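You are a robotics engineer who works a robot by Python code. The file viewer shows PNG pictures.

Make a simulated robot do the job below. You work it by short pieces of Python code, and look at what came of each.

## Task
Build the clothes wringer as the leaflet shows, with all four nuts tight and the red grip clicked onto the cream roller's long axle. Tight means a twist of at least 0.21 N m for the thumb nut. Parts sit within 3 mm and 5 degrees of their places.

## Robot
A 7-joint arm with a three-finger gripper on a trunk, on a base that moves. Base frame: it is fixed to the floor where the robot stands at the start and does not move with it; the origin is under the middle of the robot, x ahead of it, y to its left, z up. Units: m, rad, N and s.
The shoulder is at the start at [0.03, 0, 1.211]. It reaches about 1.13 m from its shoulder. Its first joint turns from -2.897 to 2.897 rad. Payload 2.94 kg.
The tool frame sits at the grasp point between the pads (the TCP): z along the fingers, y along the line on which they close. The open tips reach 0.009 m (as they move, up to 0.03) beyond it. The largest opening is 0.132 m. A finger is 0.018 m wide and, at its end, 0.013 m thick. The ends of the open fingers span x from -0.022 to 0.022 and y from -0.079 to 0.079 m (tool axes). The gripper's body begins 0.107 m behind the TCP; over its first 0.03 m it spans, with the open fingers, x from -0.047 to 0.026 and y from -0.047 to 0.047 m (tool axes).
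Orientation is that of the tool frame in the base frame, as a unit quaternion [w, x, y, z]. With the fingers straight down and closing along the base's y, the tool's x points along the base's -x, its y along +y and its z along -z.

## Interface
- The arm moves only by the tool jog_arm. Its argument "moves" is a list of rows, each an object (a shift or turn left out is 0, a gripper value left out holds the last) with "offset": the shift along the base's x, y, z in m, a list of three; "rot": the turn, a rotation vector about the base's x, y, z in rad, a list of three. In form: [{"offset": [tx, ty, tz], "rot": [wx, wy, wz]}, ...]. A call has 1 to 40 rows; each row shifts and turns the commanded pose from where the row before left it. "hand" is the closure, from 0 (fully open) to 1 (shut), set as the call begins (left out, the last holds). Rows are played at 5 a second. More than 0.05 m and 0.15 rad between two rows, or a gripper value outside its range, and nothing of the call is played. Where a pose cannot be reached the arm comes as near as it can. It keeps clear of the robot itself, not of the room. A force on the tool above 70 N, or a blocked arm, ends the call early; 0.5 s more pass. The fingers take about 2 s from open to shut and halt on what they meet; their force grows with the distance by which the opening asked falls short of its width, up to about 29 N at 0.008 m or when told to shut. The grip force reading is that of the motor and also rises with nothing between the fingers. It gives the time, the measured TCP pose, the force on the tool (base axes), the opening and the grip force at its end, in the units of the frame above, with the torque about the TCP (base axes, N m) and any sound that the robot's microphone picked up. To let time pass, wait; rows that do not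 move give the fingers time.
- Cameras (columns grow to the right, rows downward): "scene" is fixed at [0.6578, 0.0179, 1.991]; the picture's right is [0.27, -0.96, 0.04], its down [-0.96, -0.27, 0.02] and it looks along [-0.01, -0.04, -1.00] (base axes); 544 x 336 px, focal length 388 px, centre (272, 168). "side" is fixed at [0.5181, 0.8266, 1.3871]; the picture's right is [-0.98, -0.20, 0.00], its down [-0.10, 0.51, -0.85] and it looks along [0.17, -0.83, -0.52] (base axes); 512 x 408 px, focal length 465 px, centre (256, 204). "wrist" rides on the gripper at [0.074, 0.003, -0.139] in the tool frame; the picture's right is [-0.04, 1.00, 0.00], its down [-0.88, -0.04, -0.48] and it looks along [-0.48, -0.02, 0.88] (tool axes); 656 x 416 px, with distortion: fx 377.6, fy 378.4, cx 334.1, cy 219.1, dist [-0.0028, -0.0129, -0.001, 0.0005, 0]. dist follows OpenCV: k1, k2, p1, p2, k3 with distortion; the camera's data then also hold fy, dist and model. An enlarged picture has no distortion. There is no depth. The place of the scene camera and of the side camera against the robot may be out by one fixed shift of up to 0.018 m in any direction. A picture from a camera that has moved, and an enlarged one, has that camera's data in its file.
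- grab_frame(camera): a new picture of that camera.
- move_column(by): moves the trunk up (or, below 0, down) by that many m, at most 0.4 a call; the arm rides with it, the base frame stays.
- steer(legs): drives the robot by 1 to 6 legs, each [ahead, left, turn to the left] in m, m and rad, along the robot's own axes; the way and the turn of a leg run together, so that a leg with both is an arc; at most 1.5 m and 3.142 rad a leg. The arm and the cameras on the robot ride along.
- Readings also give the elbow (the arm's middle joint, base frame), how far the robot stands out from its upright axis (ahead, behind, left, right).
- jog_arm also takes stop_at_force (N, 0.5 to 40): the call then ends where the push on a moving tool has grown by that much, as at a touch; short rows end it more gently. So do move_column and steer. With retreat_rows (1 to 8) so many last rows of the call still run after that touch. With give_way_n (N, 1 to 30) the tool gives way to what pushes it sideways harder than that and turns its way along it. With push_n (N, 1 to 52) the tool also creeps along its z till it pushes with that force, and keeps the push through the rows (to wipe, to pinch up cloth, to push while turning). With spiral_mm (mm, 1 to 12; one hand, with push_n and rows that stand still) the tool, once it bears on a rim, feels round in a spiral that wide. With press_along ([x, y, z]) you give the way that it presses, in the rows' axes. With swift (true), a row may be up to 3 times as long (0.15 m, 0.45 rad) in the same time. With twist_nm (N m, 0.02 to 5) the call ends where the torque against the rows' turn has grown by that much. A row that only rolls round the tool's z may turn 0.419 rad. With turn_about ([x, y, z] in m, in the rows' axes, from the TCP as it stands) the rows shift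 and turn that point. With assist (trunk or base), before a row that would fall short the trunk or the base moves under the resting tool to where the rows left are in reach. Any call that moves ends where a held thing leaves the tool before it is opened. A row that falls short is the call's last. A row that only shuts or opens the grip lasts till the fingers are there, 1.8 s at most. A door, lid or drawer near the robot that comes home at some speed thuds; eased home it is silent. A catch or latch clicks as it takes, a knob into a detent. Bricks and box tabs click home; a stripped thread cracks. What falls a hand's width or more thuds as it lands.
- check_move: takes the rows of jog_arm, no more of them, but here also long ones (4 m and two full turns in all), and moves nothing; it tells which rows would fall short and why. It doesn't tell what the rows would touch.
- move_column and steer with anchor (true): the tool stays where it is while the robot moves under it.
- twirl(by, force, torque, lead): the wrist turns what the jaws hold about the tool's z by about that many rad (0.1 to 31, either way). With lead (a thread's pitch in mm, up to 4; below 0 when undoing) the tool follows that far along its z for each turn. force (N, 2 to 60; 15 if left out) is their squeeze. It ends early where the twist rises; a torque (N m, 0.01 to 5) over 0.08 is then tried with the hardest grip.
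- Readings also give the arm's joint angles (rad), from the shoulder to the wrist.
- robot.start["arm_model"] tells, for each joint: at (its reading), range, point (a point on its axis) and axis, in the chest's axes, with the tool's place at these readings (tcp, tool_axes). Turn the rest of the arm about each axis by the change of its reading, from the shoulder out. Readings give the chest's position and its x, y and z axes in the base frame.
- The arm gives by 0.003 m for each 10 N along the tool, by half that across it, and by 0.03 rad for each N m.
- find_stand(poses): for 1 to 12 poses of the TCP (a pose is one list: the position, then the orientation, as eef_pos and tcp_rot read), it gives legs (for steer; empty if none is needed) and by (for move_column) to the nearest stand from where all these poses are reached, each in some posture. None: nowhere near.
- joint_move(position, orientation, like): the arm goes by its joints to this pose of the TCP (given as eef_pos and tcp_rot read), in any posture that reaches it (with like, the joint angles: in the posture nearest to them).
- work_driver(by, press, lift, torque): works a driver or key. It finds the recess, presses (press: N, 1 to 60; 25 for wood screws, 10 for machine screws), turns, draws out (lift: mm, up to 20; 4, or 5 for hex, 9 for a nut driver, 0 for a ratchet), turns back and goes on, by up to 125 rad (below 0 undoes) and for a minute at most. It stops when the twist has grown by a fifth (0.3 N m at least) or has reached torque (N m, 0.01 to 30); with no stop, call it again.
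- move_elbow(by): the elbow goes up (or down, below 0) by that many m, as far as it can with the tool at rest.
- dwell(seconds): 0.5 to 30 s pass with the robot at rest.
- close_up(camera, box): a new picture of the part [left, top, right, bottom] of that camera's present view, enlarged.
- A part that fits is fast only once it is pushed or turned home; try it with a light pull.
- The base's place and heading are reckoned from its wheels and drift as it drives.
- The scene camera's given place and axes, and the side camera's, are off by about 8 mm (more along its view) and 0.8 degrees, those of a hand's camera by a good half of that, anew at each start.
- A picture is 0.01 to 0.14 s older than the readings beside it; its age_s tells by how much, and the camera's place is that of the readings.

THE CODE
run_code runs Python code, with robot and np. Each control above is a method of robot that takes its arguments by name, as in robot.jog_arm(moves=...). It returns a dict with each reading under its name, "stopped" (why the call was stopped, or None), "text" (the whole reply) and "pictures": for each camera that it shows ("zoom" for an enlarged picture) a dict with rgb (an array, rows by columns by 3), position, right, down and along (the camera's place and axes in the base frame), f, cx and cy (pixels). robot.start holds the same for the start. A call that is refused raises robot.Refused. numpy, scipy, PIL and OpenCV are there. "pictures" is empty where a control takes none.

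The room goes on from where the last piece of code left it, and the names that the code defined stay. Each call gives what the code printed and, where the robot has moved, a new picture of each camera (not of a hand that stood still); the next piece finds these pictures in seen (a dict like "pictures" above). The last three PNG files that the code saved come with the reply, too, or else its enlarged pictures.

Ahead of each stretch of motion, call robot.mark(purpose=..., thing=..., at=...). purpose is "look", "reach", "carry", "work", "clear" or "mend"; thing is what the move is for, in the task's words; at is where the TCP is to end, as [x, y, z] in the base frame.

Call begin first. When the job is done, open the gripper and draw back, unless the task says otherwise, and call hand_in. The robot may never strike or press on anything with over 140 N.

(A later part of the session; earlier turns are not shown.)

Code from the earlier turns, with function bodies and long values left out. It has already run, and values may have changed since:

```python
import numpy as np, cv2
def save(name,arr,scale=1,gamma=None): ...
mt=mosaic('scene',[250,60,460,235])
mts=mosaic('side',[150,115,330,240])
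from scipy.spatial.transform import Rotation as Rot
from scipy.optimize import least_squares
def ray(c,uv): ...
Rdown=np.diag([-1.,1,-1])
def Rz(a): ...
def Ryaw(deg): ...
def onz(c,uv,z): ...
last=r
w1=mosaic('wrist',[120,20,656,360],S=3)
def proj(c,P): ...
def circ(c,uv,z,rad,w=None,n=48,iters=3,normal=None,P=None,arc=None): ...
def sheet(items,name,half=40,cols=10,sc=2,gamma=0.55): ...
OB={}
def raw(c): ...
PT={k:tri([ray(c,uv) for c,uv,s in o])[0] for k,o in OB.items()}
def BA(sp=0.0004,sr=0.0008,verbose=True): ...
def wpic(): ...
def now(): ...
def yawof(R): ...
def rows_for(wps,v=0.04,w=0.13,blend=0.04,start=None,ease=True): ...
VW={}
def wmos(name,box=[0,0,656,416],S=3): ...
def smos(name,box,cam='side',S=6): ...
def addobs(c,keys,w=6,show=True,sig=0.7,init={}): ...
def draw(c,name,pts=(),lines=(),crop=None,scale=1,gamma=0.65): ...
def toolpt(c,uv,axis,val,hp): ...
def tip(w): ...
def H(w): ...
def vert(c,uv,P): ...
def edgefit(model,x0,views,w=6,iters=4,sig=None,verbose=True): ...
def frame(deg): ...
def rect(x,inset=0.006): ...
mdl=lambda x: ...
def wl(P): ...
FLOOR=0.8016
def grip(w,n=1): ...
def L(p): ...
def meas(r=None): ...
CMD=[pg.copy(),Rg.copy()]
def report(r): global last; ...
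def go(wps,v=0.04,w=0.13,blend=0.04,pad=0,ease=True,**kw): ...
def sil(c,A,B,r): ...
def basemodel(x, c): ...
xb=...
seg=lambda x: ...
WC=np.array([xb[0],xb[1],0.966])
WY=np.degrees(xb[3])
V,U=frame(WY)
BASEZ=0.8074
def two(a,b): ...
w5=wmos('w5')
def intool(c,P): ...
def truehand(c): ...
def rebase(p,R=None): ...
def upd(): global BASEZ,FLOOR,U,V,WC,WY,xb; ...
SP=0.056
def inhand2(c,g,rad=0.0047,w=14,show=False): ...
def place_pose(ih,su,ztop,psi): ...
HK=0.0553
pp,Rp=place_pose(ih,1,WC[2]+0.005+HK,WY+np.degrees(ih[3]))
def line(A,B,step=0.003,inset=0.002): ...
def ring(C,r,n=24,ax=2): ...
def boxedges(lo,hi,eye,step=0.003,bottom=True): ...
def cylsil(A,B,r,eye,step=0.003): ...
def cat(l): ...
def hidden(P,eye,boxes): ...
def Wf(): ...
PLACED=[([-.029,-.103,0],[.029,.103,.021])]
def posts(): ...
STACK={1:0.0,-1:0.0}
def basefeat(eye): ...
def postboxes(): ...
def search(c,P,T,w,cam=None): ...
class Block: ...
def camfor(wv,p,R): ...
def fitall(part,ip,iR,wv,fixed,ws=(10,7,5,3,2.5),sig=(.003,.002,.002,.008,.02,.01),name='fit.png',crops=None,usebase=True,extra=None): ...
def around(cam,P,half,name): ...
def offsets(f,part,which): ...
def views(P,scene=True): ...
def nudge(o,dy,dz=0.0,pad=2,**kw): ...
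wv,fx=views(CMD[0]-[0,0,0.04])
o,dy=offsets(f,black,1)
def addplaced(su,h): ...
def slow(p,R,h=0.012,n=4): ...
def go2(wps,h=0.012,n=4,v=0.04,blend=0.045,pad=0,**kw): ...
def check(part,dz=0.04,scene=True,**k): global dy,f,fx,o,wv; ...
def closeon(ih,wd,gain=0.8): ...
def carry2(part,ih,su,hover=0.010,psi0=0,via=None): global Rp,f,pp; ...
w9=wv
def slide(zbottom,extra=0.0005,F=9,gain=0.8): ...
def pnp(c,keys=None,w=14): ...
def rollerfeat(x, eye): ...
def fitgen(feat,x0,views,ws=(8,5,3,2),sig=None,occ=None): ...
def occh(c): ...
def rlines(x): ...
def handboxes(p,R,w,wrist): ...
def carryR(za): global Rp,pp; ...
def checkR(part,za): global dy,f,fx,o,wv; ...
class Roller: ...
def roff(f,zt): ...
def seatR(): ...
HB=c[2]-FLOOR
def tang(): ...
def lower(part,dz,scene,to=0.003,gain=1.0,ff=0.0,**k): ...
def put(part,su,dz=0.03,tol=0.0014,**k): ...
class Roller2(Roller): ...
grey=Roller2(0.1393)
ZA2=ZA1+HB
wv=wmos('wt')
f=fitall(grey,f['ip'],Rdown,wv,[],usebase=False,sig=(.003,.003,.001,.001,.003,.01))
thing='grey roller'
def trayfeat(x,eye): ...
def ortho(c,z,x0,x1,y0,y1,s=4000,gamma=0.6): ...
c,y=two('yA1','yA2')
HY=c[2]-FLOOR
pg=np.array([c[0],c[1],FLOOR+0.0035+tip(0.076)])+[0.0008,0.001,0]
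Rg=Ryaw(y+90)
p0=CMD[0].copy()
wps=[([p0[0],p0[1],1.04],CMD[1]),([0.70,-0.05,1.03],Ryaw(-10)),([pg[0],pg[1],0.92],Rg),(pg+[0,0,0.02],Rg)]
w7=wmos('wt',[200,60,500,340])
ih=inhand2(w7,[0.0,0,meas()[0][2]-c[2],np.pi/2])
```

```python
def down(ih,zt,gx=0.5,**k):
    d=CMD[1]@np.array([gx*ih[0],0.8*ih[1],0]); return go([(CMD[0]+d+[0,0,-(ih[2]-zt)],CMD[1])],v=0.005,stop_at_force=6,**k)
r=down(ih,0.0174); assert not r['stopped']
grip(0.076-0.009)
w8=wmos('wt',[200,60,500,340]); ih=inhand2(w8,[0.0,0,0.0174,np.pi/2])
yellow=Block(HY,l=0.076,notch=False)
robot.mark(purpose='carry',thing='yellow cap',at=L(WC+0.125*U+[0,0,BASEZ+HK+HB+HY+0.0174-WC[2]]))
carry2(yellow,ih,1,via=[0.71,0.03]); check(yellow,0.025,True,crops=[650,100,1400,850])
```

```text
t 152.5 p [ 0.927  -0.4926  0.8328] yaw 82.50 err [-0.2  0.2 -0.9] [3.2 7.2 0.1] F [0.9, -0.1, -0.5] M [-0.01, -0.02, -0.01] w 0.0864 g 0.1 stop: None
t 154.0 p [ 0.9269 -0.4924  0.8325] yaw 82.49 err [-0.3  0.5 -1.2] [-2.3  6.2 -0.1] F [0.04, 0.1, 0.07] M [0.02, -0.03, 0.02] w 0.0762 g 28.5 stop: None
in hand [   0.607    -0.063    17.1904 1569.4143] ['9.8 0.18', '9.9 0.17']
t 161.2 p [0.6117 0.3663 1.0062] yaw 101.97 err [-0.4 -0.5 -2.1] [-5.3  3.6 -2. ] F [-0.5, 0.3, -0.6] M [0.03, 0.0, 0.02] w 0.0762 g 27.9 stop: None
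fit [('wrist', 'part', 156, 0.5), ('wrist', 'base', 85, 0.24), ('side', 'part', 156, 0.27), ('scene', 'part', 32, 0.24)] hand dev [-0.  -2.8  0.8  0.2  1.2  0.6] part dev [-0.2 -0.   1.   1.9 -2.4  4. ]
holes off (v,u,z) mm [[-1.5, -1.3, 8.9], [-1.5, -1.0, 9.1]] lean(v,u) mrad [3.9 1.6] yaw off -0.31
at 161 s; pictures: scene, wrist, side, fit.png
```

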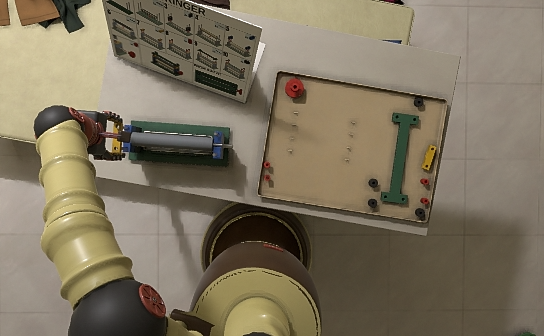

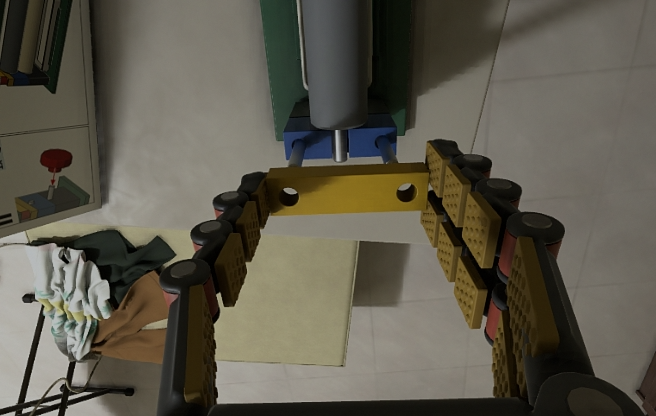

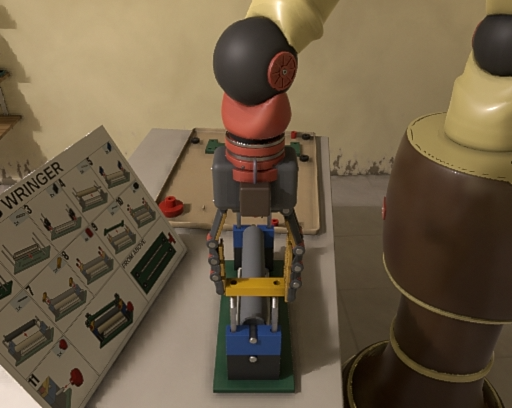

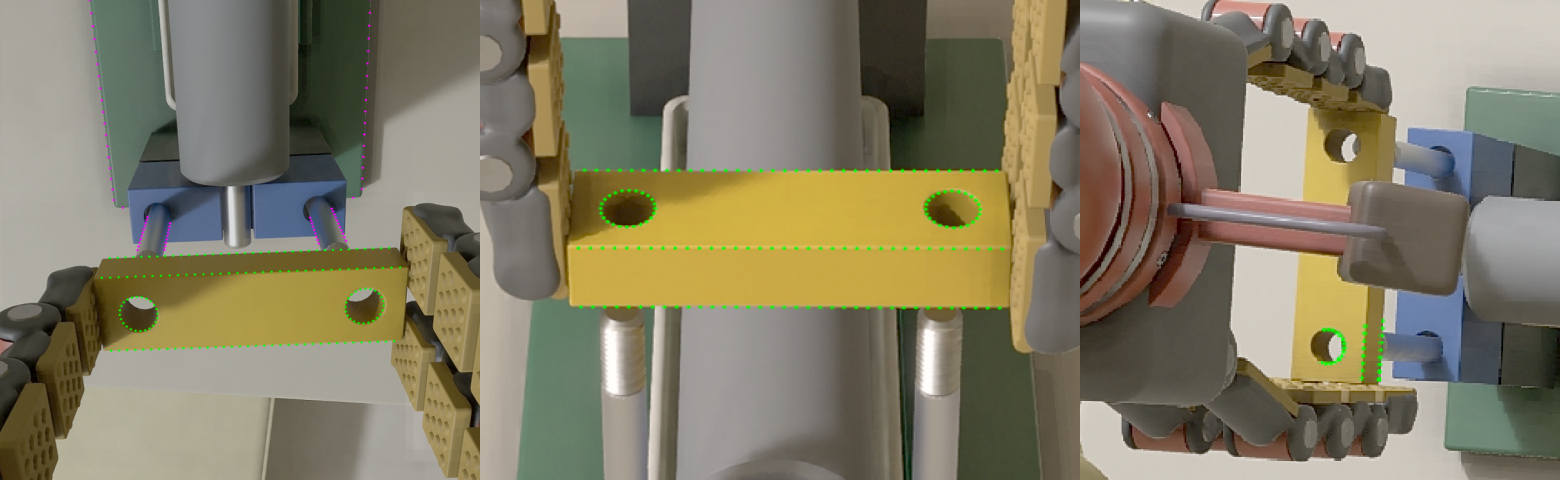

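```python
KY=dict(crops=[650,100,1400,850])
s_=put(yellow,1,dz=0.025,**KY)
```

```text
fit [('wrist', 'part', 156, 0.26), ('wrist', 'base', 85, 0.25), ('side', 'part', 45, 0.73), ('scene', 'part', 32, 0.37)] hand dev [-0.1 -2.6  0.2 -0.7  0.8  0.5] part dev [-0.6 -0.   1.3  0.9  5.8 -1. ]
holes off (v,u,z) mm [[-1.5, -0.5, 6.9], [-1.5, -0.3, 7.1]] lean(v,u) mrad [2.7 8.4] yaw off -0.25
t 162.1 p [0.6125 0.3661 1.0043] yaw 102.46 err [-1.1 -1.  -0.6] [-7.6  4.7  2.9] F [0.3, 0.6, -0.1] M [-0.03, -0.01, 0.01] w 0.0762 g 28.3 stop: None
fit [('wrist', 'part', 156, 0.24), ('wrist', 'base', 81, 0.48), ('side', 'part', 51, 0.52), ('scene', 'part', 33, 0.25)] hand dev [-0.1 -2.2 -1.1 -0.6 -0.1  0.8] part dev [-0.3 -0.   0.7  1.1  3.4  0.2]
holes off (v,u,z) mm [[-0.8, 0.0, 3.0], [-0.8, -0.2, 3.1]] lean(v,u) mrad [ 2.2 13.9] yaw off 0.24
t 163.9 p [0.6133 0.3656 0.9982] yaw 102.53 err [-0.6 -1.6 61.6] [-5.2  3.8  6.4] F [-0.3, 0.0, 1.0] M [0.04, -0.04, 0.0] w 0.0762 g 28.2 stop: stopped in row 7: the force on the tool changed by as much as was asked; the commanded pose now lies on the row's line, as far along as the tool got
    ["stopped in row 7: the force on the tool changed by as much as was asked; the commanded pose now lies on the row's line, as far along as the tool got"]
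short by 61.6 mm
at 164 s; pictures: scene, wrist, side, fit.png
```

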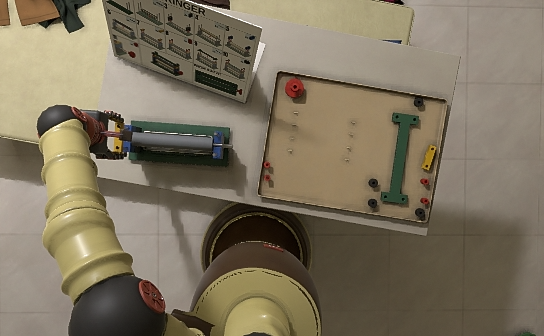

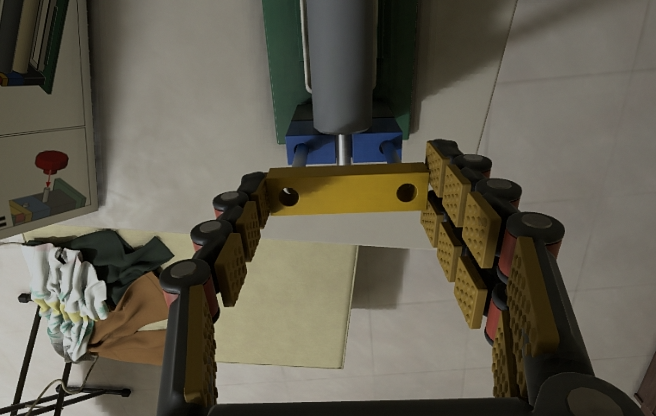

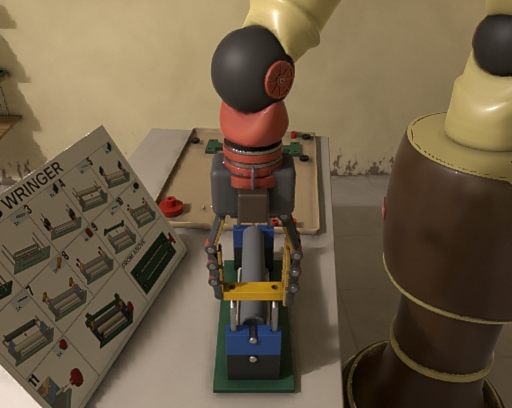

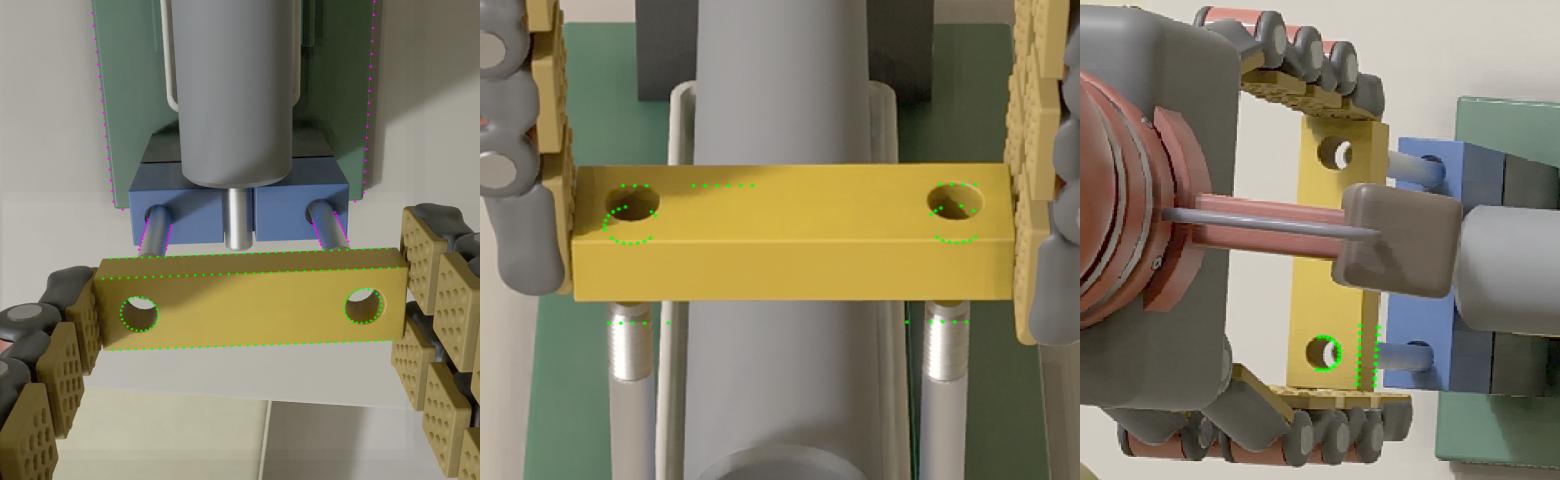

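```python
import inspect
DEV=np.array([0,-0.002,-0.0005,0,0,0.])
def fitall(part,ip,iR,wv,fixed,ws=(14,11,8,5,3,2.5),sig=(.003,.002,.002,.008,.02,.01),name='fit.png',crops=None,usebase=True,extra=None,dev=None,th=400):
    hp,hR=meas(); x=np.zeros(12); wd=last['grip_width']; rv=lambda v:Rot.from_rotvec(v).as_matrix()
    if usebase: x[:6]=DEV if dev is None else dev
    xp=x.copy()
    def un(x):
        p=hp+x[:3];R=rv(x[3:6])@hR; a=ip+x[6:9];A=rv(x[9:12])@iR
        return p,R,p+R@a,R@A,a,A
    for w in ws:
        p,R,q,Q,_,_=un(x); data=[]; tot={}
        for c in [wv]+fixed:
            iw=c is wv; cam=camfor(wv,p,R) if iw else c; eye=cam['position']; hb=handboxes(p,R,wd,iw); pl=[(*Wf(),lo,hi) for lo,hi in PLACED]
            ww=w if iw else max(2,w*(1.0 if c['cam']=='side' else 0.4))
            if part is not None:
                Pl,Tl=part.feat(Q.T@(eye-q)); P=q+Pl@Q.T; k=~hidden(P,eye,hb+postboxes()+pl)
                if k.any():
                    ok,n,d,wt=search(c,P[k],Tl[k]@Q.T,ww,cam); data.append((c,1,Pl[k][ok],n[ok],d[ok],wt[ok],k.sum()))
            if iw and usebase:
                P,T=basefeat(eye)
                if extra is not None: P,T=cat([(P,T)]+extra(eye))
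                k=~hidden(P,eye,hb+pl+([(q,Q,lo,hi) for lo,hi in part.boxes] if part is not None else []))
                ok,n,d,wt=search(c,P[k],T[k],ww,cam); data.append((c,0,P[k][ok],n[ok],d[ok],wt[ok],0))
        data=[d for d in data if len(d[2])]; sc=max(0.8,w/4)
        def res(x,parts=False):
            p,R,q,Q,_,_=un(x); cw=camfor(wv,p,R); out=[]
            for c,ispart,P,n,d,wt,_ in data:
                e=(proj(cw if c is wv else c,q+P@Q.T if ispart else P)*n).sum(1)-d
                out.append(e if parts else 0.5*wt*np.sign(e)*np.sqrt(np.log1p((e/sc)**2)))
            if parts: return out
            return np.concatenate(out+[(x-xp)/np.array([.0012]*3+[.002]*3+list(sig))])
        s=least_squares(res,x,x_scale=0.001); x=s.x
    p,R,q,Q,a,A=un(x); E=res(x,True)
    good=min([(np.abs(e)<1.5).sum()/d[6] for d,e in zip(data,E) if d[1] and d[0]['cam']!='scene']+[1])
    print('fit',[(d[0]['cam'][:2]+('P' if d[1] else 'B'),len(e),round(float(np.median(np.abs(e))),2)) for d,e in zip(data,E)],'good %.2f'%good,'dev',(x[:6]*1000).round(1),(x[6:]*1000).round(1))
    tiles=[]; cw=camfor(wv,p,R)
    for c in [wv]+fixed:
        cam=cw if c is wv else c; t=(255*(c['rgb']/255.)**0.55).astype(np.uint8).copy()
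        for cc,ispart,P,n,d,wt,_ in data:
            if cc is c:
                for uv in proj(cam,q+P@Q.T if ispart else P): cv2.circle(t,(int(uv[0]*16),int(uv[1]*16)),20 if c is wv else 12,(0,255,0) if ispart else (255,0,255),-1,cv2.LINE_AA,4)
        if c is wv:
            b=crops or [700,0,1350,900]; t=t[b[1]:b[3],b[0]:b[2]]
        tiles.append(cv2.resize(t,(int(t.shape[1]*th/t.shape[0]),th),interpolation=cv2.INTER_AREA))
    save(name,np.hstack(tiles))
    return dict(p=p,R=R,q=q,Q=Q,ip=a,iR=A,good=good,dev=x[:6])
def check(part,dz=0.04,scene=True,**k):
    global f,o,dy,wv,fx
    wv,fx=views(CMD[0]-[0,0,dz],scene); g=fitall(part,f.get('ip0',f['ip']),f.get('iR0',f['iR']),wv,fx,dev=f.get('dev'),**k)
    g['ip0']=f.get('ip0',f['ip']); g['iR0']=f.get('iR0',f['iR']); f=g; o,dy=offsets(f,part,1)
f=dict(ip=ih[:3].copy(),iR=Rz(ih[3])@Rdown); check(yellow,0.025,True,**KY)
```

```text
fit [('wrP', 156, 0.49), ('wrB', 72, 0.18), ('siP', 156, 0.26), ('scP', 31, 0.24)] good 0.97 dev [ 0.9 -2.4  0.6 -0.2  1.5 -0.3] [-0.3  0.   1.1  2.3 -1.2  3.7]
holes off (v,u,z) mm [[0.7, -1.8, 0.6], [0.8, -2.0, 0.8]] lean(v,u) mrad [4. 3.] yaw off 0.23
at 164 s; pictures: fit.png
```

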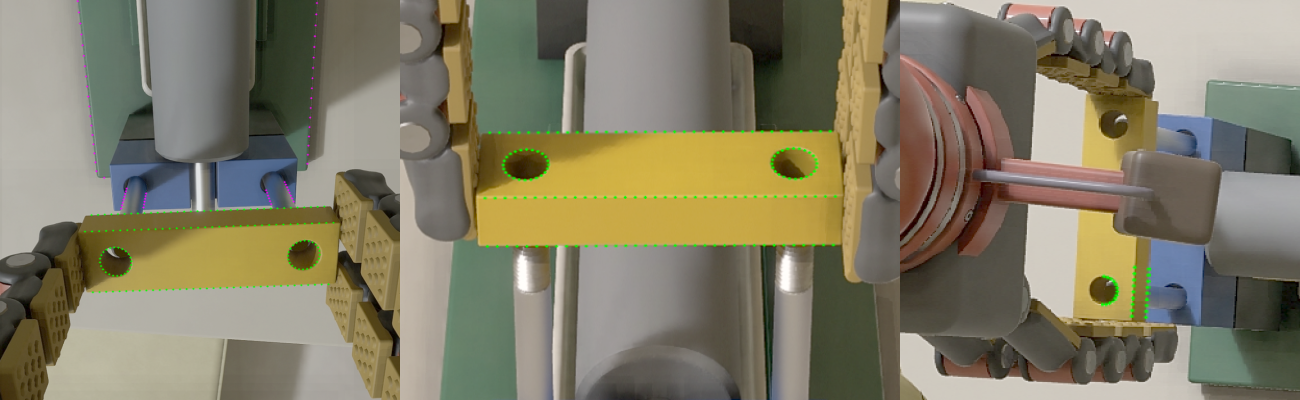

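```python
def put(part,su,dz=0.03,tol=0.0013,first=True,**k):
    sc=su==1
    if first: check(part,dz,sc,**k)
    if f['good']<0.6: print('BAD FIT'); return
    e=lower(part,dz,sc,to=0.004,gain=0.85,ff=-0.0003,**k)
    if e>tol and f['good']>0.6: e=lower(part,dz,sc,to=0.002,gain=0.7,**k)
    if e>0.0016 or f['good']<0.6: print('NOT ALIGNED'); return None
    return slide(BASEZ+STACK[su],extra=0.0003,gain=0.5)
nudge(o*0.9,dy*0.5,0.0007,pad=1); check(yellow,0.025,True,**KY)
if np.linalg.norm(o[:,:2],axis=1).max()<0.0013: s_=slide(BASEZ+STACK[1],extra=0.0,gain=0.5)
```

```text
t 164.4 p [0.6136 0.3661 0.9971] yaw 102.49 err [ 0.7 -2.7 -1.9] [-8.5  6.2  7.6] F [0.3, 0.3, -0.8] M [0.02, -0.01, -0.01] w 0.0762 g 28.1 stop: None
fit [('wrP', 156, 0.47), ('wrB', 75, 0.25), ('siP', 156, 0.29), ('scP', 33, 0.25)] good 0.97 dev [ 0.4 -1.6  1.4  1.2  0.8  0.7] [-0.3  0.   1.   3.5 -0.4  4. ]
holes off (v,u,z) mm [[0.8, -0.7, 0.2], [0.8, -0.9, 0.5]] lean(v,u) mrad [4.9 5.3] yaw off 0.22
t 168.4 p [0.6122 0.3659 0.9346] yaw 102.04 err [-0.2 -3.1  1.3] [1.  2.6 1.7] F [3.1, 0.0, 4.5] M [-0.07, 0.06, 0.0] w 0.0762 g 28.2 stop: None
short by 1.3 mm
at 168 s; pictures: scene, wrist, side, fit.png
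```

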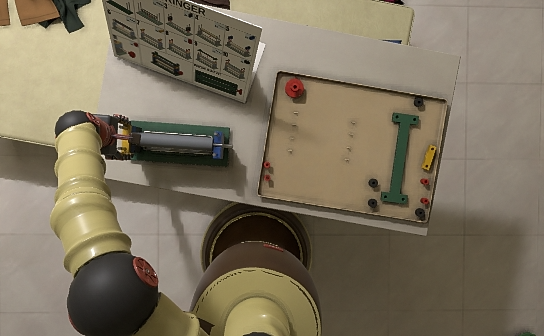

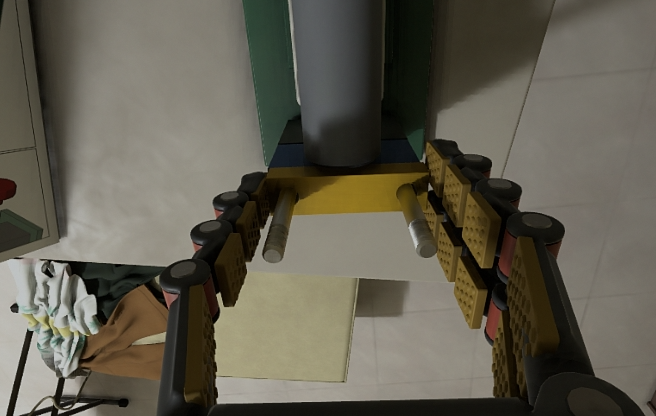

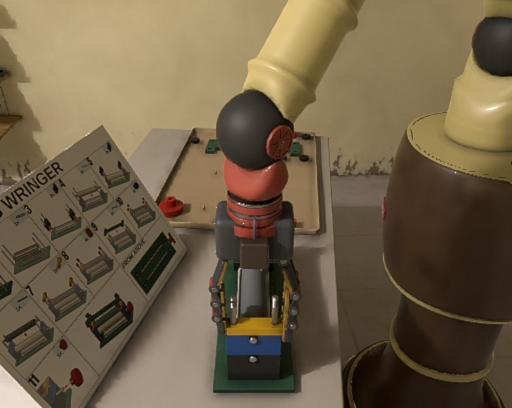

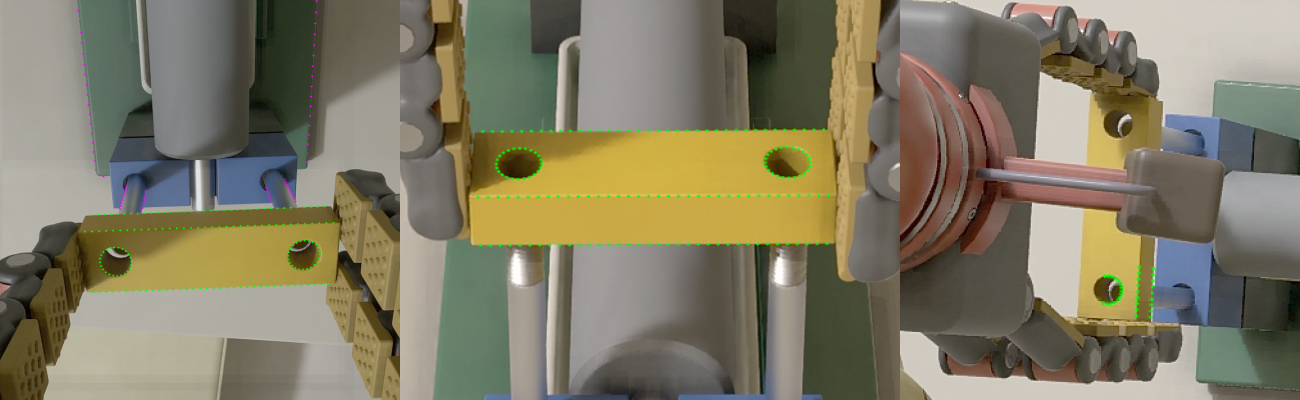

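```python
addplaced(1,HY)
robot.mark(purpose='clear',thing='yellow cap',at=L(CMD[0]+[0,0,0.09]))
grip(0.087)
CMD[0]=CMD[0]+[0,-0.002,0]
c,y=two('yB1','yB2')
pg=np.array([c[0],c[1],FLOOR+0.0035+tip(0.076)])+[0.0008,0.001,0]; Rg=Ryaw(y+90); p0=CMD[0].copy()
robot.mark(purpose='reach',thing='yellow cap',at=L(pg))
go2([([p0[0],p0[1],1.035],CMD[1]),([0.69,0.0,1.035],None),([pg[0],pg[1],0.92],Rg),(pg+[0,0,0.02],Rg)],h=0.012,blend=0.035)
w7=wmos('wY'); ih=inhand2(w7,[0.0,0,meas()[0][2]-c[2],np.pi/2])
assert np.abs(ih[:2]).max()<0.004
r=down(ih,0.0174); assert not r['stopped']
grip(0.076-0.009)
w8=wmos('wt',[200,60,500,340]); ih=inhand2(w8,[0.0,0,0.0174,np.pi/2])
robot.mark(purpose='carry',thing='yellow cap',at=L(WC-0.125*U+[0,0,BASEZ+HK+HB+HY+0.0174-WC[2]]))
BIAS={1:np.array([-0.3,2.0,1.0])/1000,-1:np.array([0.2,1.8,1.0])/1000}
carry2(yellow,ih,-1,via=[0.70,-0.04]); s_=put(yellow,-1,dz=0.025,**KY)
```

```text
t 169.6 p [0.6124 0.3674 0.9356] yaw 102.06 err [-0.  -1.6  2.3] [-0.7  4.9  1.9] F [-0.03, 0.05, -0.05] M [0.02, 0.03, 0.0] w 0.0874 g 0.0 stop: None
t 177.0 p [ 0.8127 -0.5074  0.8523] yaw 88.07 err [-0.5  0.5 -1. ] [-1.1  3.   4.5] F [0.4, -0.1, -0.2] M [0.0, 0.02, 0.0] w 0.0874 g 0.0 stop: None
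in hand [   0.8857   -1.8008   36.7603 1573.8326] ['9.7 0.18', '9.8 0.16']
t 178.6 p [ 0.8147 -0.5082  0.8337] yaw 88.08 err [ 0.1  0.1 -0.1] [0.1 3.3 4.8] F [0.2, 0.3, -0.7] M [0.0, -0.03, -0.03] w 0.0874 g 0.0 stop: None
t 179.7 p [ 0.8141 -0.5086  0.8332] yaw 88.02 err [-0.5 -0.2 -0.6] [-0.7  3.3  3.6] F [-0.39, 0.16, 0.16] M [0.0, 0.0, -0.02] w 0.0759 g 23.4 stop: None
in hand [   0.8214   -0.0403   18.0502 1572.8858] ['9.8 0.20', '9.8 0.16']
t 185.8 p [0.6659 0.1239 1.0072] yaw 102.27 err [ 0.3  0.9 -1.7] [-2.1  3.6 -0.2] F [0.7, 0.3, -0.1] M [0.02, 0.0, -0.01] w 0.0759 g 23.6 stop: None
fit [('wrP', 156, 0.49), ('wrB', 168, 0.3), ('siP', 155, 0.26)] good 0.96 dev [-1.  -1.8  0.6  4.   2.6  0.8] [-0.2  0.   0.7  5.7  9.1  5.7]
holes off (v,u,z) mm [[-0.4, 1.0, 9.2], [-0.4, 1.3, 9.2]] lean(v,u) mrad [-0.1  6. ] yaw off -0.29
t 186.7 p [0.6648 0.1218 1.0033] yaw 102.75 err [-1.5 -0.1 -0.4] [-3.3  4.2  3.9] F [0.1, -0.7, 0.3] M [0.0, 0.01, 0.02] w 0.0759 g 23.0 stop: None
fit [('wrP', 156, 0.47), ('wrB', 156, 0.25), ('siP', 156, 0.21)] good 0.96 dev [ 0.4 -1.5  0.3  6.   2.5  1.4] [-0.2  0.   0.6  5.4 15.8  5.4]
holes off (v,u,z) mm [[-0.5, -0.6, 5.0], [-0.5, -0.8, 5.0]] lean(v,u) mrad [ 0.5 11.8] yaw off 0.24
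t 190.9 p [0.6659 0.1225 0.9358] yaw 102.68 err [-0.5  0.1  2.5] [-1.1  3.3  4.8] F [-0.3, 2.0, 6.2] M [0.07, 0.06, -0.04] w 0.0759 g 23.5 stop: None
short by 2.5 mm
at 191 s; pictures: scene, wrist, side, fit.png
```

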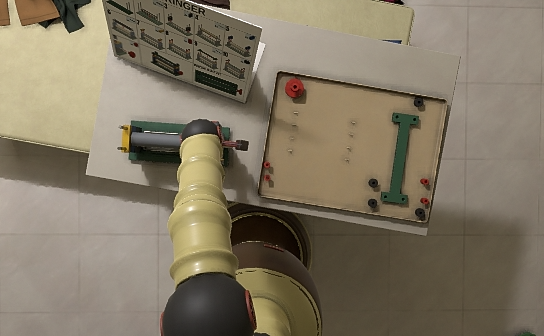

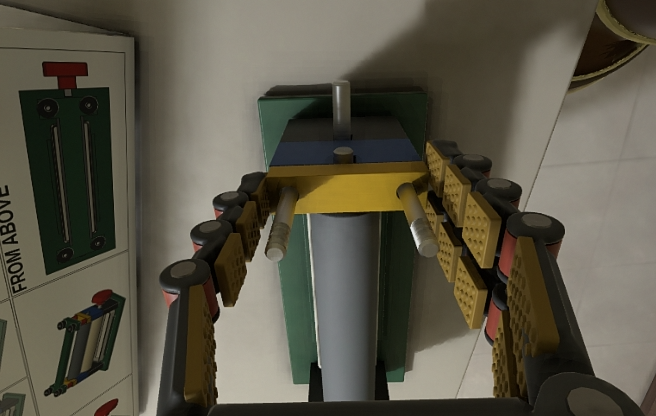

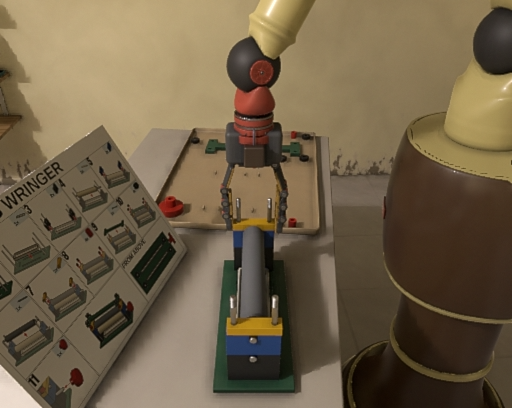

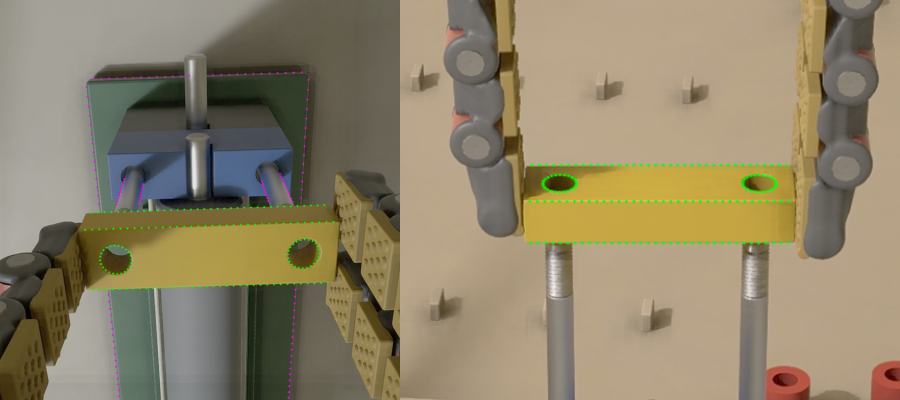

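```python
addplaced(-1,HY)
pnp(VW['wY'],['yB1','yB2','s3','s4','t4'],w=12); wY=VW['wY']
# outer silhouette / rim of the parts tray
C0=np.mean([onz(mt,uv,0.815) for uv in[(162,62),(1190,233),(1066,978),(39,815)]],0)
xtr=fitgen(trayfeat,[*C0,np.radians(7.0),0.388,0.533],[mt,w1,w9,wY,w7],ws=(5,3,2),sig=[.003,.003,.003,.02,.005,.005],occ=lambda c:handboxes(*truehand(c),{'w1':.132,'w7':.036,'wY':.087}.get(c['name'],0.02),True) if c['cam']=='wrist' else [])
print(xtr,np.degrees(xtr[3]))
e1,e2=frame(np.degrees(xtr[3]))
for k in ['s1','s2','s3','s4','n1','n2','n3','n4','grip']:
    d=PT[k]-xtr[:3]; print(k,PT[k],'to outer edge',((xtr[4]/2-abs(d@e1))*1000).round(1),((xtr[5]/2-abs(d@e2))*1000).round(1))
ls=rect(xtr,0.015)
save('a.png',np.hstack([draw(wY,None,lines=ls,crop=[1250,0,1968,600],scale=0.9),draw(w9,None,lines=ls,crop=[400,0,700,300],scale=1.8),draw(mt,None,lines=ls,crop=[960,830,1110,1010],scale=3)]))
```

```text
yB1 pred [879.7 540.7] shift [-11.8   1.2] d 9.7 e 0.14
yB2 pred [1202.6  529.8] shift [-10.9   1. ] d 9.7 e 0.16
s3 pred [1498.8  477.4] shift [-2.4  1.5] d 8.9 e 0.81
s4 pred [1894.  344.] shift [-10.2   1.7] d 9.1 e 0.12
t4 pred [1835.3  684.5] shift [-9.3  1.9] d 10.3 e 0.37
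wY dev [-1.5  0.2 -0.8  0.3  1.7  1.5] rms 2.5163791802546243
[('mt', 166, 0.29), ('w1', 58, 0.21), ('w9', 49, 0.45), ('wY', 35, 0.28), ('wY', 35, 0.28)]
[ 0.7749 -0.2708  0.8171  0.1214  0.3856  0.5353] 6.954939103529901
s1 [ 0.6517 -0.0313  0.8219] to outer edge 99.5 15.0
s2 [ 0.6136 -0.043   0.8219] to outer edge 60.3 22.0
s3 [ 0.7375 -0.5159  0.8219] to outer edge 126.0 28.9
s4 [ 0.6799 -0.5331  0.8219] to outer edge 66.7 18.8
n1 [ 0.6887 -0.3626  0.8161] to outer edge 96.1 187.0
n2 [ 0.628  -0.3783  0.8161] to outer edge 34.0 178.7
n3 [ 0.9669 -0.4281  0.8161] to outer edge 21.2 88.3
n4 [ 0.6406 -0.5297  0.8161] to outer edge 28.1 26.9
grip [ 0.8983 -0.0463  0.8378] to outer edge 43.0 59.8
at 191 s; pictures: a.png
```

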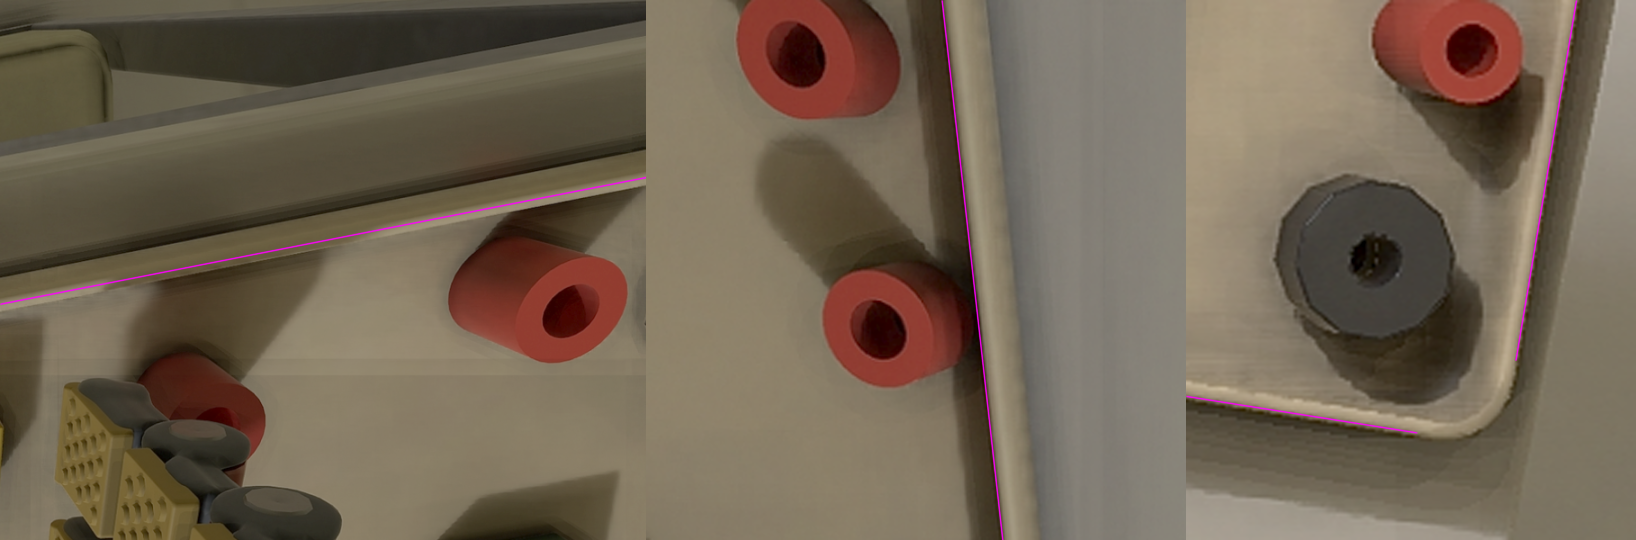

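```python
def plane(c,a,b):
    o,d1=ray(c,a); _,d2=ray(c,b); n=np.cross(d1,d2); return n/np.linalg.norm(n),o
def hit(c,uv,pl):
    o,d=ray(c,uv); return o+d*((pl[1]-o)@pl[0])/(d@pl[0])
pl=plane(mts,(750,671.5),(850,677))
for uv in[(565,0),(598.3,300)]:
    P=hit(w9,uv,pl); print(P,[((P-PT[k])@e2*1000).round(1) for k in('s1','s2')])
P=[onz(wY,uv,0.8145) for uv in[(1250,311/0.9),(1968,186/0.9)]]; print(P,[[(-(p-PT[k])@e2*1000).round(1) for k in('s3','s4','n4')] for p in P])
OB['s3']=[x for x in OB['s3'] if x[0] is not wY]; pnp(wY)
save('a.png',np.hstack([ortho(c,0.8145,0.60,0.68,-0.55,-0.50,7000) for c in(mt,w1,w5)]))
```

```text
[ 0.6024 -0.0226  0.8152] [np.float64(14.6), np.float64(21.7)]
[ 0.6839 -0.0127  0.8153] [np.float64(14.5), np.float64(21.6)]
[array([ 0.7752, -0.5384,  0.8145]), array([ 0.6678, -0.5513,  0.8145])] [[np.float64(26.9), np.float64(16.8), np.float64(25.0)], [np.float64(26.7), np.float64(16.6), np.float64(24.7)]]
wY dev [-1.8  0.1 -0.7  0.6  0.6  1.1] rms 0.12641326105730366
at 191 s; pictures: a.png
```

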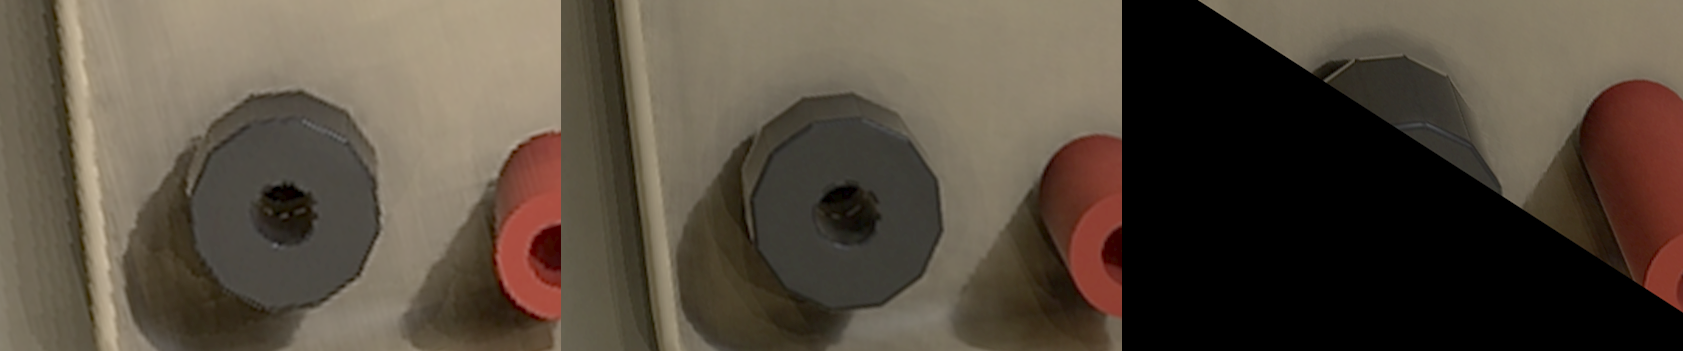

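```python
HS=0.0196
class Sleeve:
    round=True
    def __init__(s,h=HS,r=0.009,ri=0.0044): s.h=h;s.r=r;s.ri=ri; s.boxes=[([-r-.0005,-r-.0005,-h-.001],[r+.0005,r+.0005,.001])]
    def feat(s,eye):
        P,T=ring([0,0,-s.h],s.r,40); k=(P[:,:2]@eye[:2])/s.r/np.linalg.norm(eye[:2])>0.25
        return cat([ring([0,0,0],s.r,40),ring([0,0,0],s.ri,24),(P[k],T[k])]+cylsil([0,0,0],[0,0,-s.h],s.r,eye,.001))
    def holes(s): return np.array([[0,0,-s.h]])
sleeve=Sleeve()
def offsets(f,part,which=None):
    p,R=Wf(); Hh=(f['q']+part.holes()@f['Q'].T-p)@R; out=[]
    for h in Hh:
        q=min(posts(),key=lambda q:np.linalg.norm(q[:2]-h[:2])); out.append(h-q-[0,0,WC[2]-BASEZ])
    out=np.array(out); tl=R.T@f['Q'][:,2]; dy=(np.degrees(np.arctan2(f['Q'][1,0],f['Q'][0,0]))-WY-getattr(part,'yaw0',0)+90)%180-90
    if getattr(part,'round',False): dy=0.
    print('  off(v,u,z)',(out*1000).round(1).tolist(),'lean',(tl[:2]*1000).round(0),'yaw %.2f'%dy)
    return out,dy
def inhand1(c,g,rad,w=14):
    pt,Rt=truehand(c); P=pt+Rt@np.array(g,float)
    u,rr,e=circ(c,proj(c,P),P[2],rad,w=w,iters=5,P=P); Q=onz(c,u,P[2]); x=Rt.T@(Q-pt)
    print('in hand',(x*1000).round(1),'d %.1f e %.2f'%(rr*2000,e)); sheet([(c,u,P[2],rr,'')],'sheet.png',half=110,cols=1,sc=1); return np.r_[x,0]
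def seek(k,psi,zt,rad,via,width,lift=0.10,hov=0.02):
    "from the wringer to just above part k"
    global pg,Rg
    pg=np.array([PT[k][0],PT[k][1],PT[k][2]+zt])+[0.0008,0.001,0]; Rg=Ryaw(psi); p0=CMD[0].copy()
    robot.mark(purpose='reach',thing=thing,at=L(pg))
    wps=[([p0[0],p0[1],1.025],CMD[1])] if p0[2]<1.01 else []
    if via is not None: wps.append(([via[0],via[1],1.025],None))
    go2(wps+[([pg[0],pg[1],0.93],Rg),(pg+[0,0,hov],Rg)],h=0.012,blend=0.035,**({} if width is None else dict(hand=H(width))))
    w=wmos('wt',[230,60,450,340]); return inhand1(w,intool(w,PT[k]+[0.0008,0.001,0]),rad)
robot.mark(purpose='clear',thing='yellow cap',at=L(CMD[0]+[0,0,0.09]))
grip(0.087)
go([(CMD[0]*[1,1,0]+[0,0,1.012],CMD[1])])
thing='red sleeve'; ih=seek('s2',112,0.0182,0.009,[0.655,0.07],0.026)
```

```text
t 192.1 p [0.6657 0.1231 0.9361] yaw 102.71 err [-0.7  0.7  2.9] [-5.   5.3  5.3] F [-0.2, 0.78, 0.35] M [0.02, 0.0, -0.03] w 0.0871 g 0.1 stop: None
t 193.1 p [0.6652 0.1231 1.011 ] yaw 102.76 err [-1.2  0.8 -1. ] [-4.2  4.5  6.2] F [0.0, -0.5, 0.4] M [0.04, 0.0, 0.02] w 0.0871 g 0.0 stop: None
t 195.6 p [ 0.6141 -0.0429  0.8605] yaw 112.45 err [-0.3 -0.9  0.4] [-5.9  2.9  7.8] F [0.2, 0.2, 0.2] M [-0.01, -0.01, -0.04] w 0.0256 g 0.1 stop: None
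in hand [ 0.1 -0.5 38.3] d 17.9 e 0.07
at 196 s; pictures: scene, wrist, side, sheet.png
```

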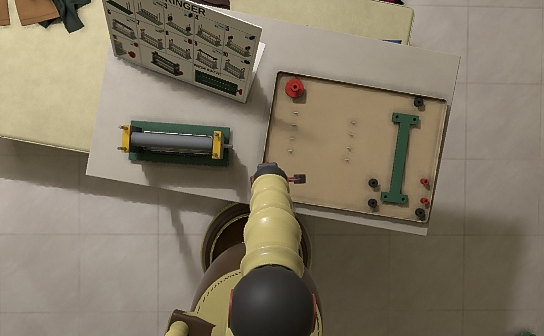

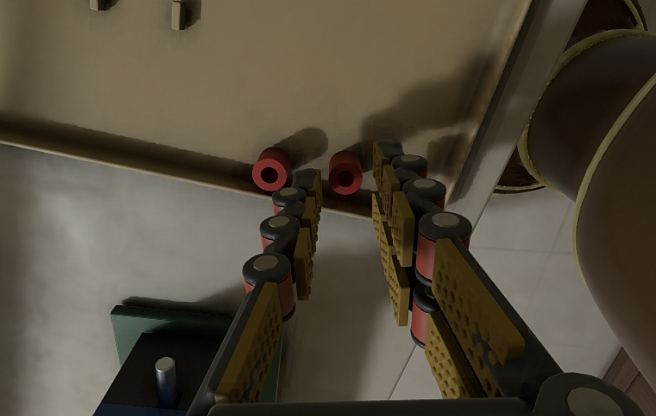

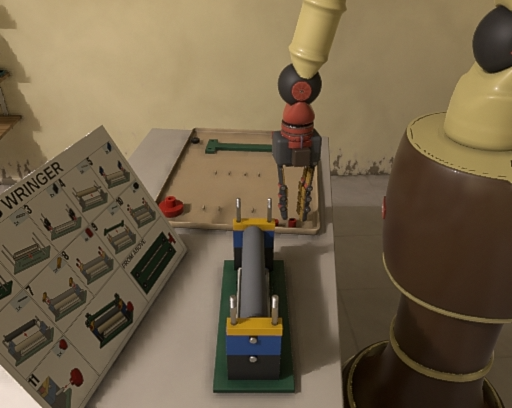

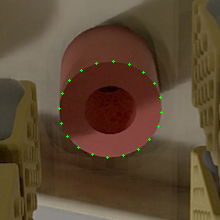

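```python
CMD[1]=Rot.from_rotvec([-0.004,0.003,0.006]).as_matrix()@CMD[1]
def down(ih,zt,gx=0.8,F=5,**k):
    d=CMD[1]@np.array([gx*ih[0],0.8*ih[1],0]); return go([(CMD[0]+d+[0,0,-(ih[2]-zt)],Rg)],v=0.005,stop_at_force=F,**k)
r=down(ih,0.0182); assert not r['stopped']
grip(0.008)
def carry1(part,ih,su,sv,psi,via,hover=0.010):
    global f,pp,Rp
    Rp=Ryaw(psi); P=WC+su*xb[7]/2*U+sv*SP/2*V; P[2]=WC[2]+hover+part.h
    pp=P-Rp@ih[:3]+BIAS[su]; p0=CMD[0].copy(); zt=pp[2]+0.022
    robot.mark(purpose='carry',thing=thing,at=L([pp[0],pp[1],BASEZ+STACK[su]+part.h+ih[2]]))
    go2([([p0[0],p0[1],p0[2]+0.07],CMD[1]),([via[0],via[1],zt],Rp),([pp[0],pp[1],zt],Rp),(pp,Rp)],h=0.012,n=5,blend=0.04)
    f=dict(ip=ih[:3].copy(),iR=Rdown.copy())
ih=inhand1(wmos('wt',[230,60,450,340]),[0,0,0.0182],0.009)
KS=dict(crops=[800,200,1300,750],sig=(.001,.001,.001,.01,.02,1e-4))
carry1(sleeve,ih,1,1,WY+90,[0.635,0.04]); check(sleeve,0.028,True,**KS)
```

```text
t 197.2 p [ 0.6133 -0.0439  0.8405] yaw 111.97 err [-1.5 -2.   0.6] [ 4.  -0.4 -0.4] F [0.3, -0.1, 0.8] M [0.0, -0.02, 0.02] w 0.0256 g 0.1 stop: None
t 198.1 p [ 0.6135 -0.0424  0.8405] yaw 111.94 err [-1.3 -0.5  0.6] [ 2.6  0.6 -1. ] F [0.07, -0.23, 0.25] M [0.0, 0.0, -0.01] w 0.0159 g 23.0 stop: None
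in hand [ 0.9  0.4 18.2] d 17.9 e 0.09
t 202.6 p [0.6392 0.3736 1.0146] yaw 102.20 err [-1.   0.3 -0.6] [ 5.2 -2.5  0.7] F [-0.7, -0.2, -0.3] M [-0.01, 0.01, 0.03] w 0.0159 g 23.1 stop: None
fit [('wrP', 60, 0.49), ('wrB', 85, 0.23), ('siP', 56, 0.29)] good 0.98 dev [ 0.1 -2.  -0.6  0.4  0.7  0.8] [-0.5  0.1  1.1  0.5  2.9 -0. ]
  off(v,u,z) [[-1.1, 1.2, 8.6]] lean [-3. -2.] yaw 0.00
at 203 s; pictures: scene, wrist, side, sheet.png, fit.png
```

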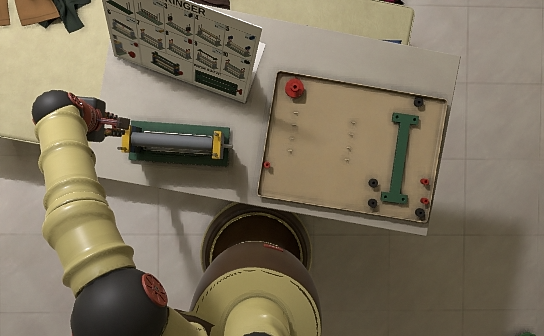

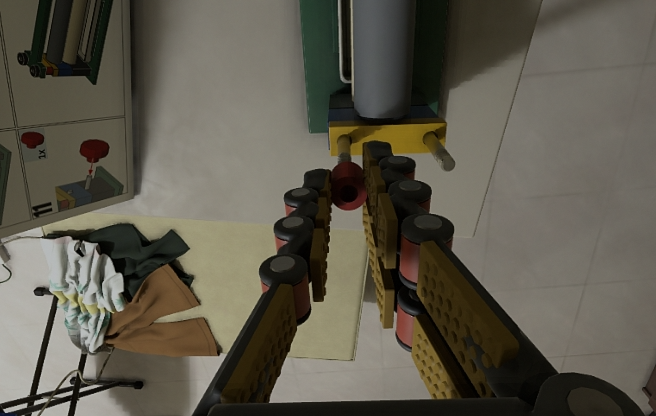

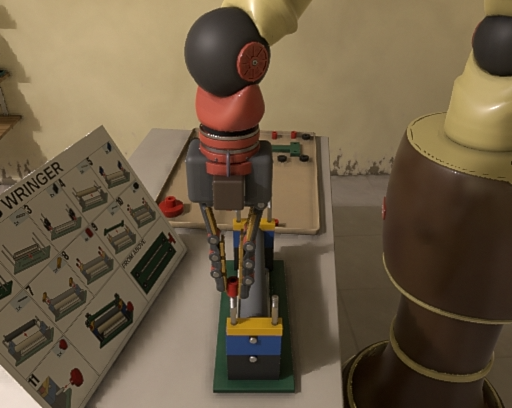

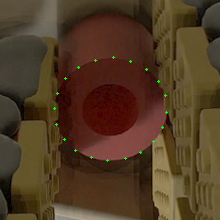

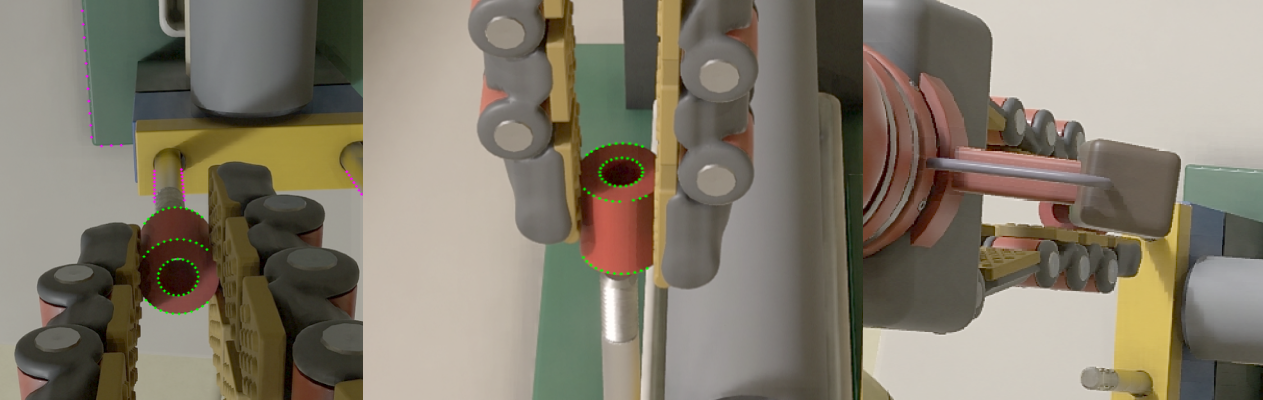

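```python
def put(part,su,dz=0.03,tol=0.0012,first=True,sc=False,lim=0.0014,go_on=True,**k):
    if first: check(part,dz,sc,**k)
    if f['good']<0.6: print('BAD FIT'); return
    e=lower(part,dz,sc,to=0.004,gain=0.8,ff=-0.0002,**k)
    if e>tol and f['good']>0.6: e=lower(part,dz,sc,to=0.002,gain=0.7,**k)
    if e>lim or f['good']<0.6: print('NOT ALIGNED'); return None
    return slide(BASEZ+STACK[su],extra=0.0,gain=0.5,F=7) if go_on else e
s_=put(sleeve,1,dz=0.028,first=False,**KS)
```

```text
t 203.6 p [0.641  0.3725 1.0106] yaw 102.22 err [-0.4  0.1 -0. ] [ 4.7 -3.   1.1] F [-0.4, 0.0, 0.2] M [0.0, -0.01, 0.03] w 0.0159 g 23.1 stop: None
fit [('wrP', 60, 0.5), ('wrB', 80, 0.25), ('siP', 56, 0.26)] good 0.98 dev [ 0.4 -2.5 -0.8  1.   1.3  1.3] [-0.4  0.1  0.8  0.4  1.9 -0. ]
  off(v,u,z) [[0.6, -0.8, 4.8]] lean [-3. -3.] yaw 0.00
t 206.0 p [0.6416 0.3728 0.9885] yaw 102.22 err [ 0.5  0.  34.5] [ 5.7 -1.   1.1] F [-2.2, 0.6, -0.6] M [0.02, 0.09, -0.02] w 0.0159 g 23.0 stop: stopped in row 10: the force on the tool changed by as much as was asked; the commanded pose now lies on the row's line, as far along as the tool got
    ["stopped in row 10: the force on the tool changed by as much as was asked; the commanded pose now lies on the row's line, as far along as the tool got"]
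short by 34.5 mm
at 206 s; pictures: scene, wrist, side, fit.png
```

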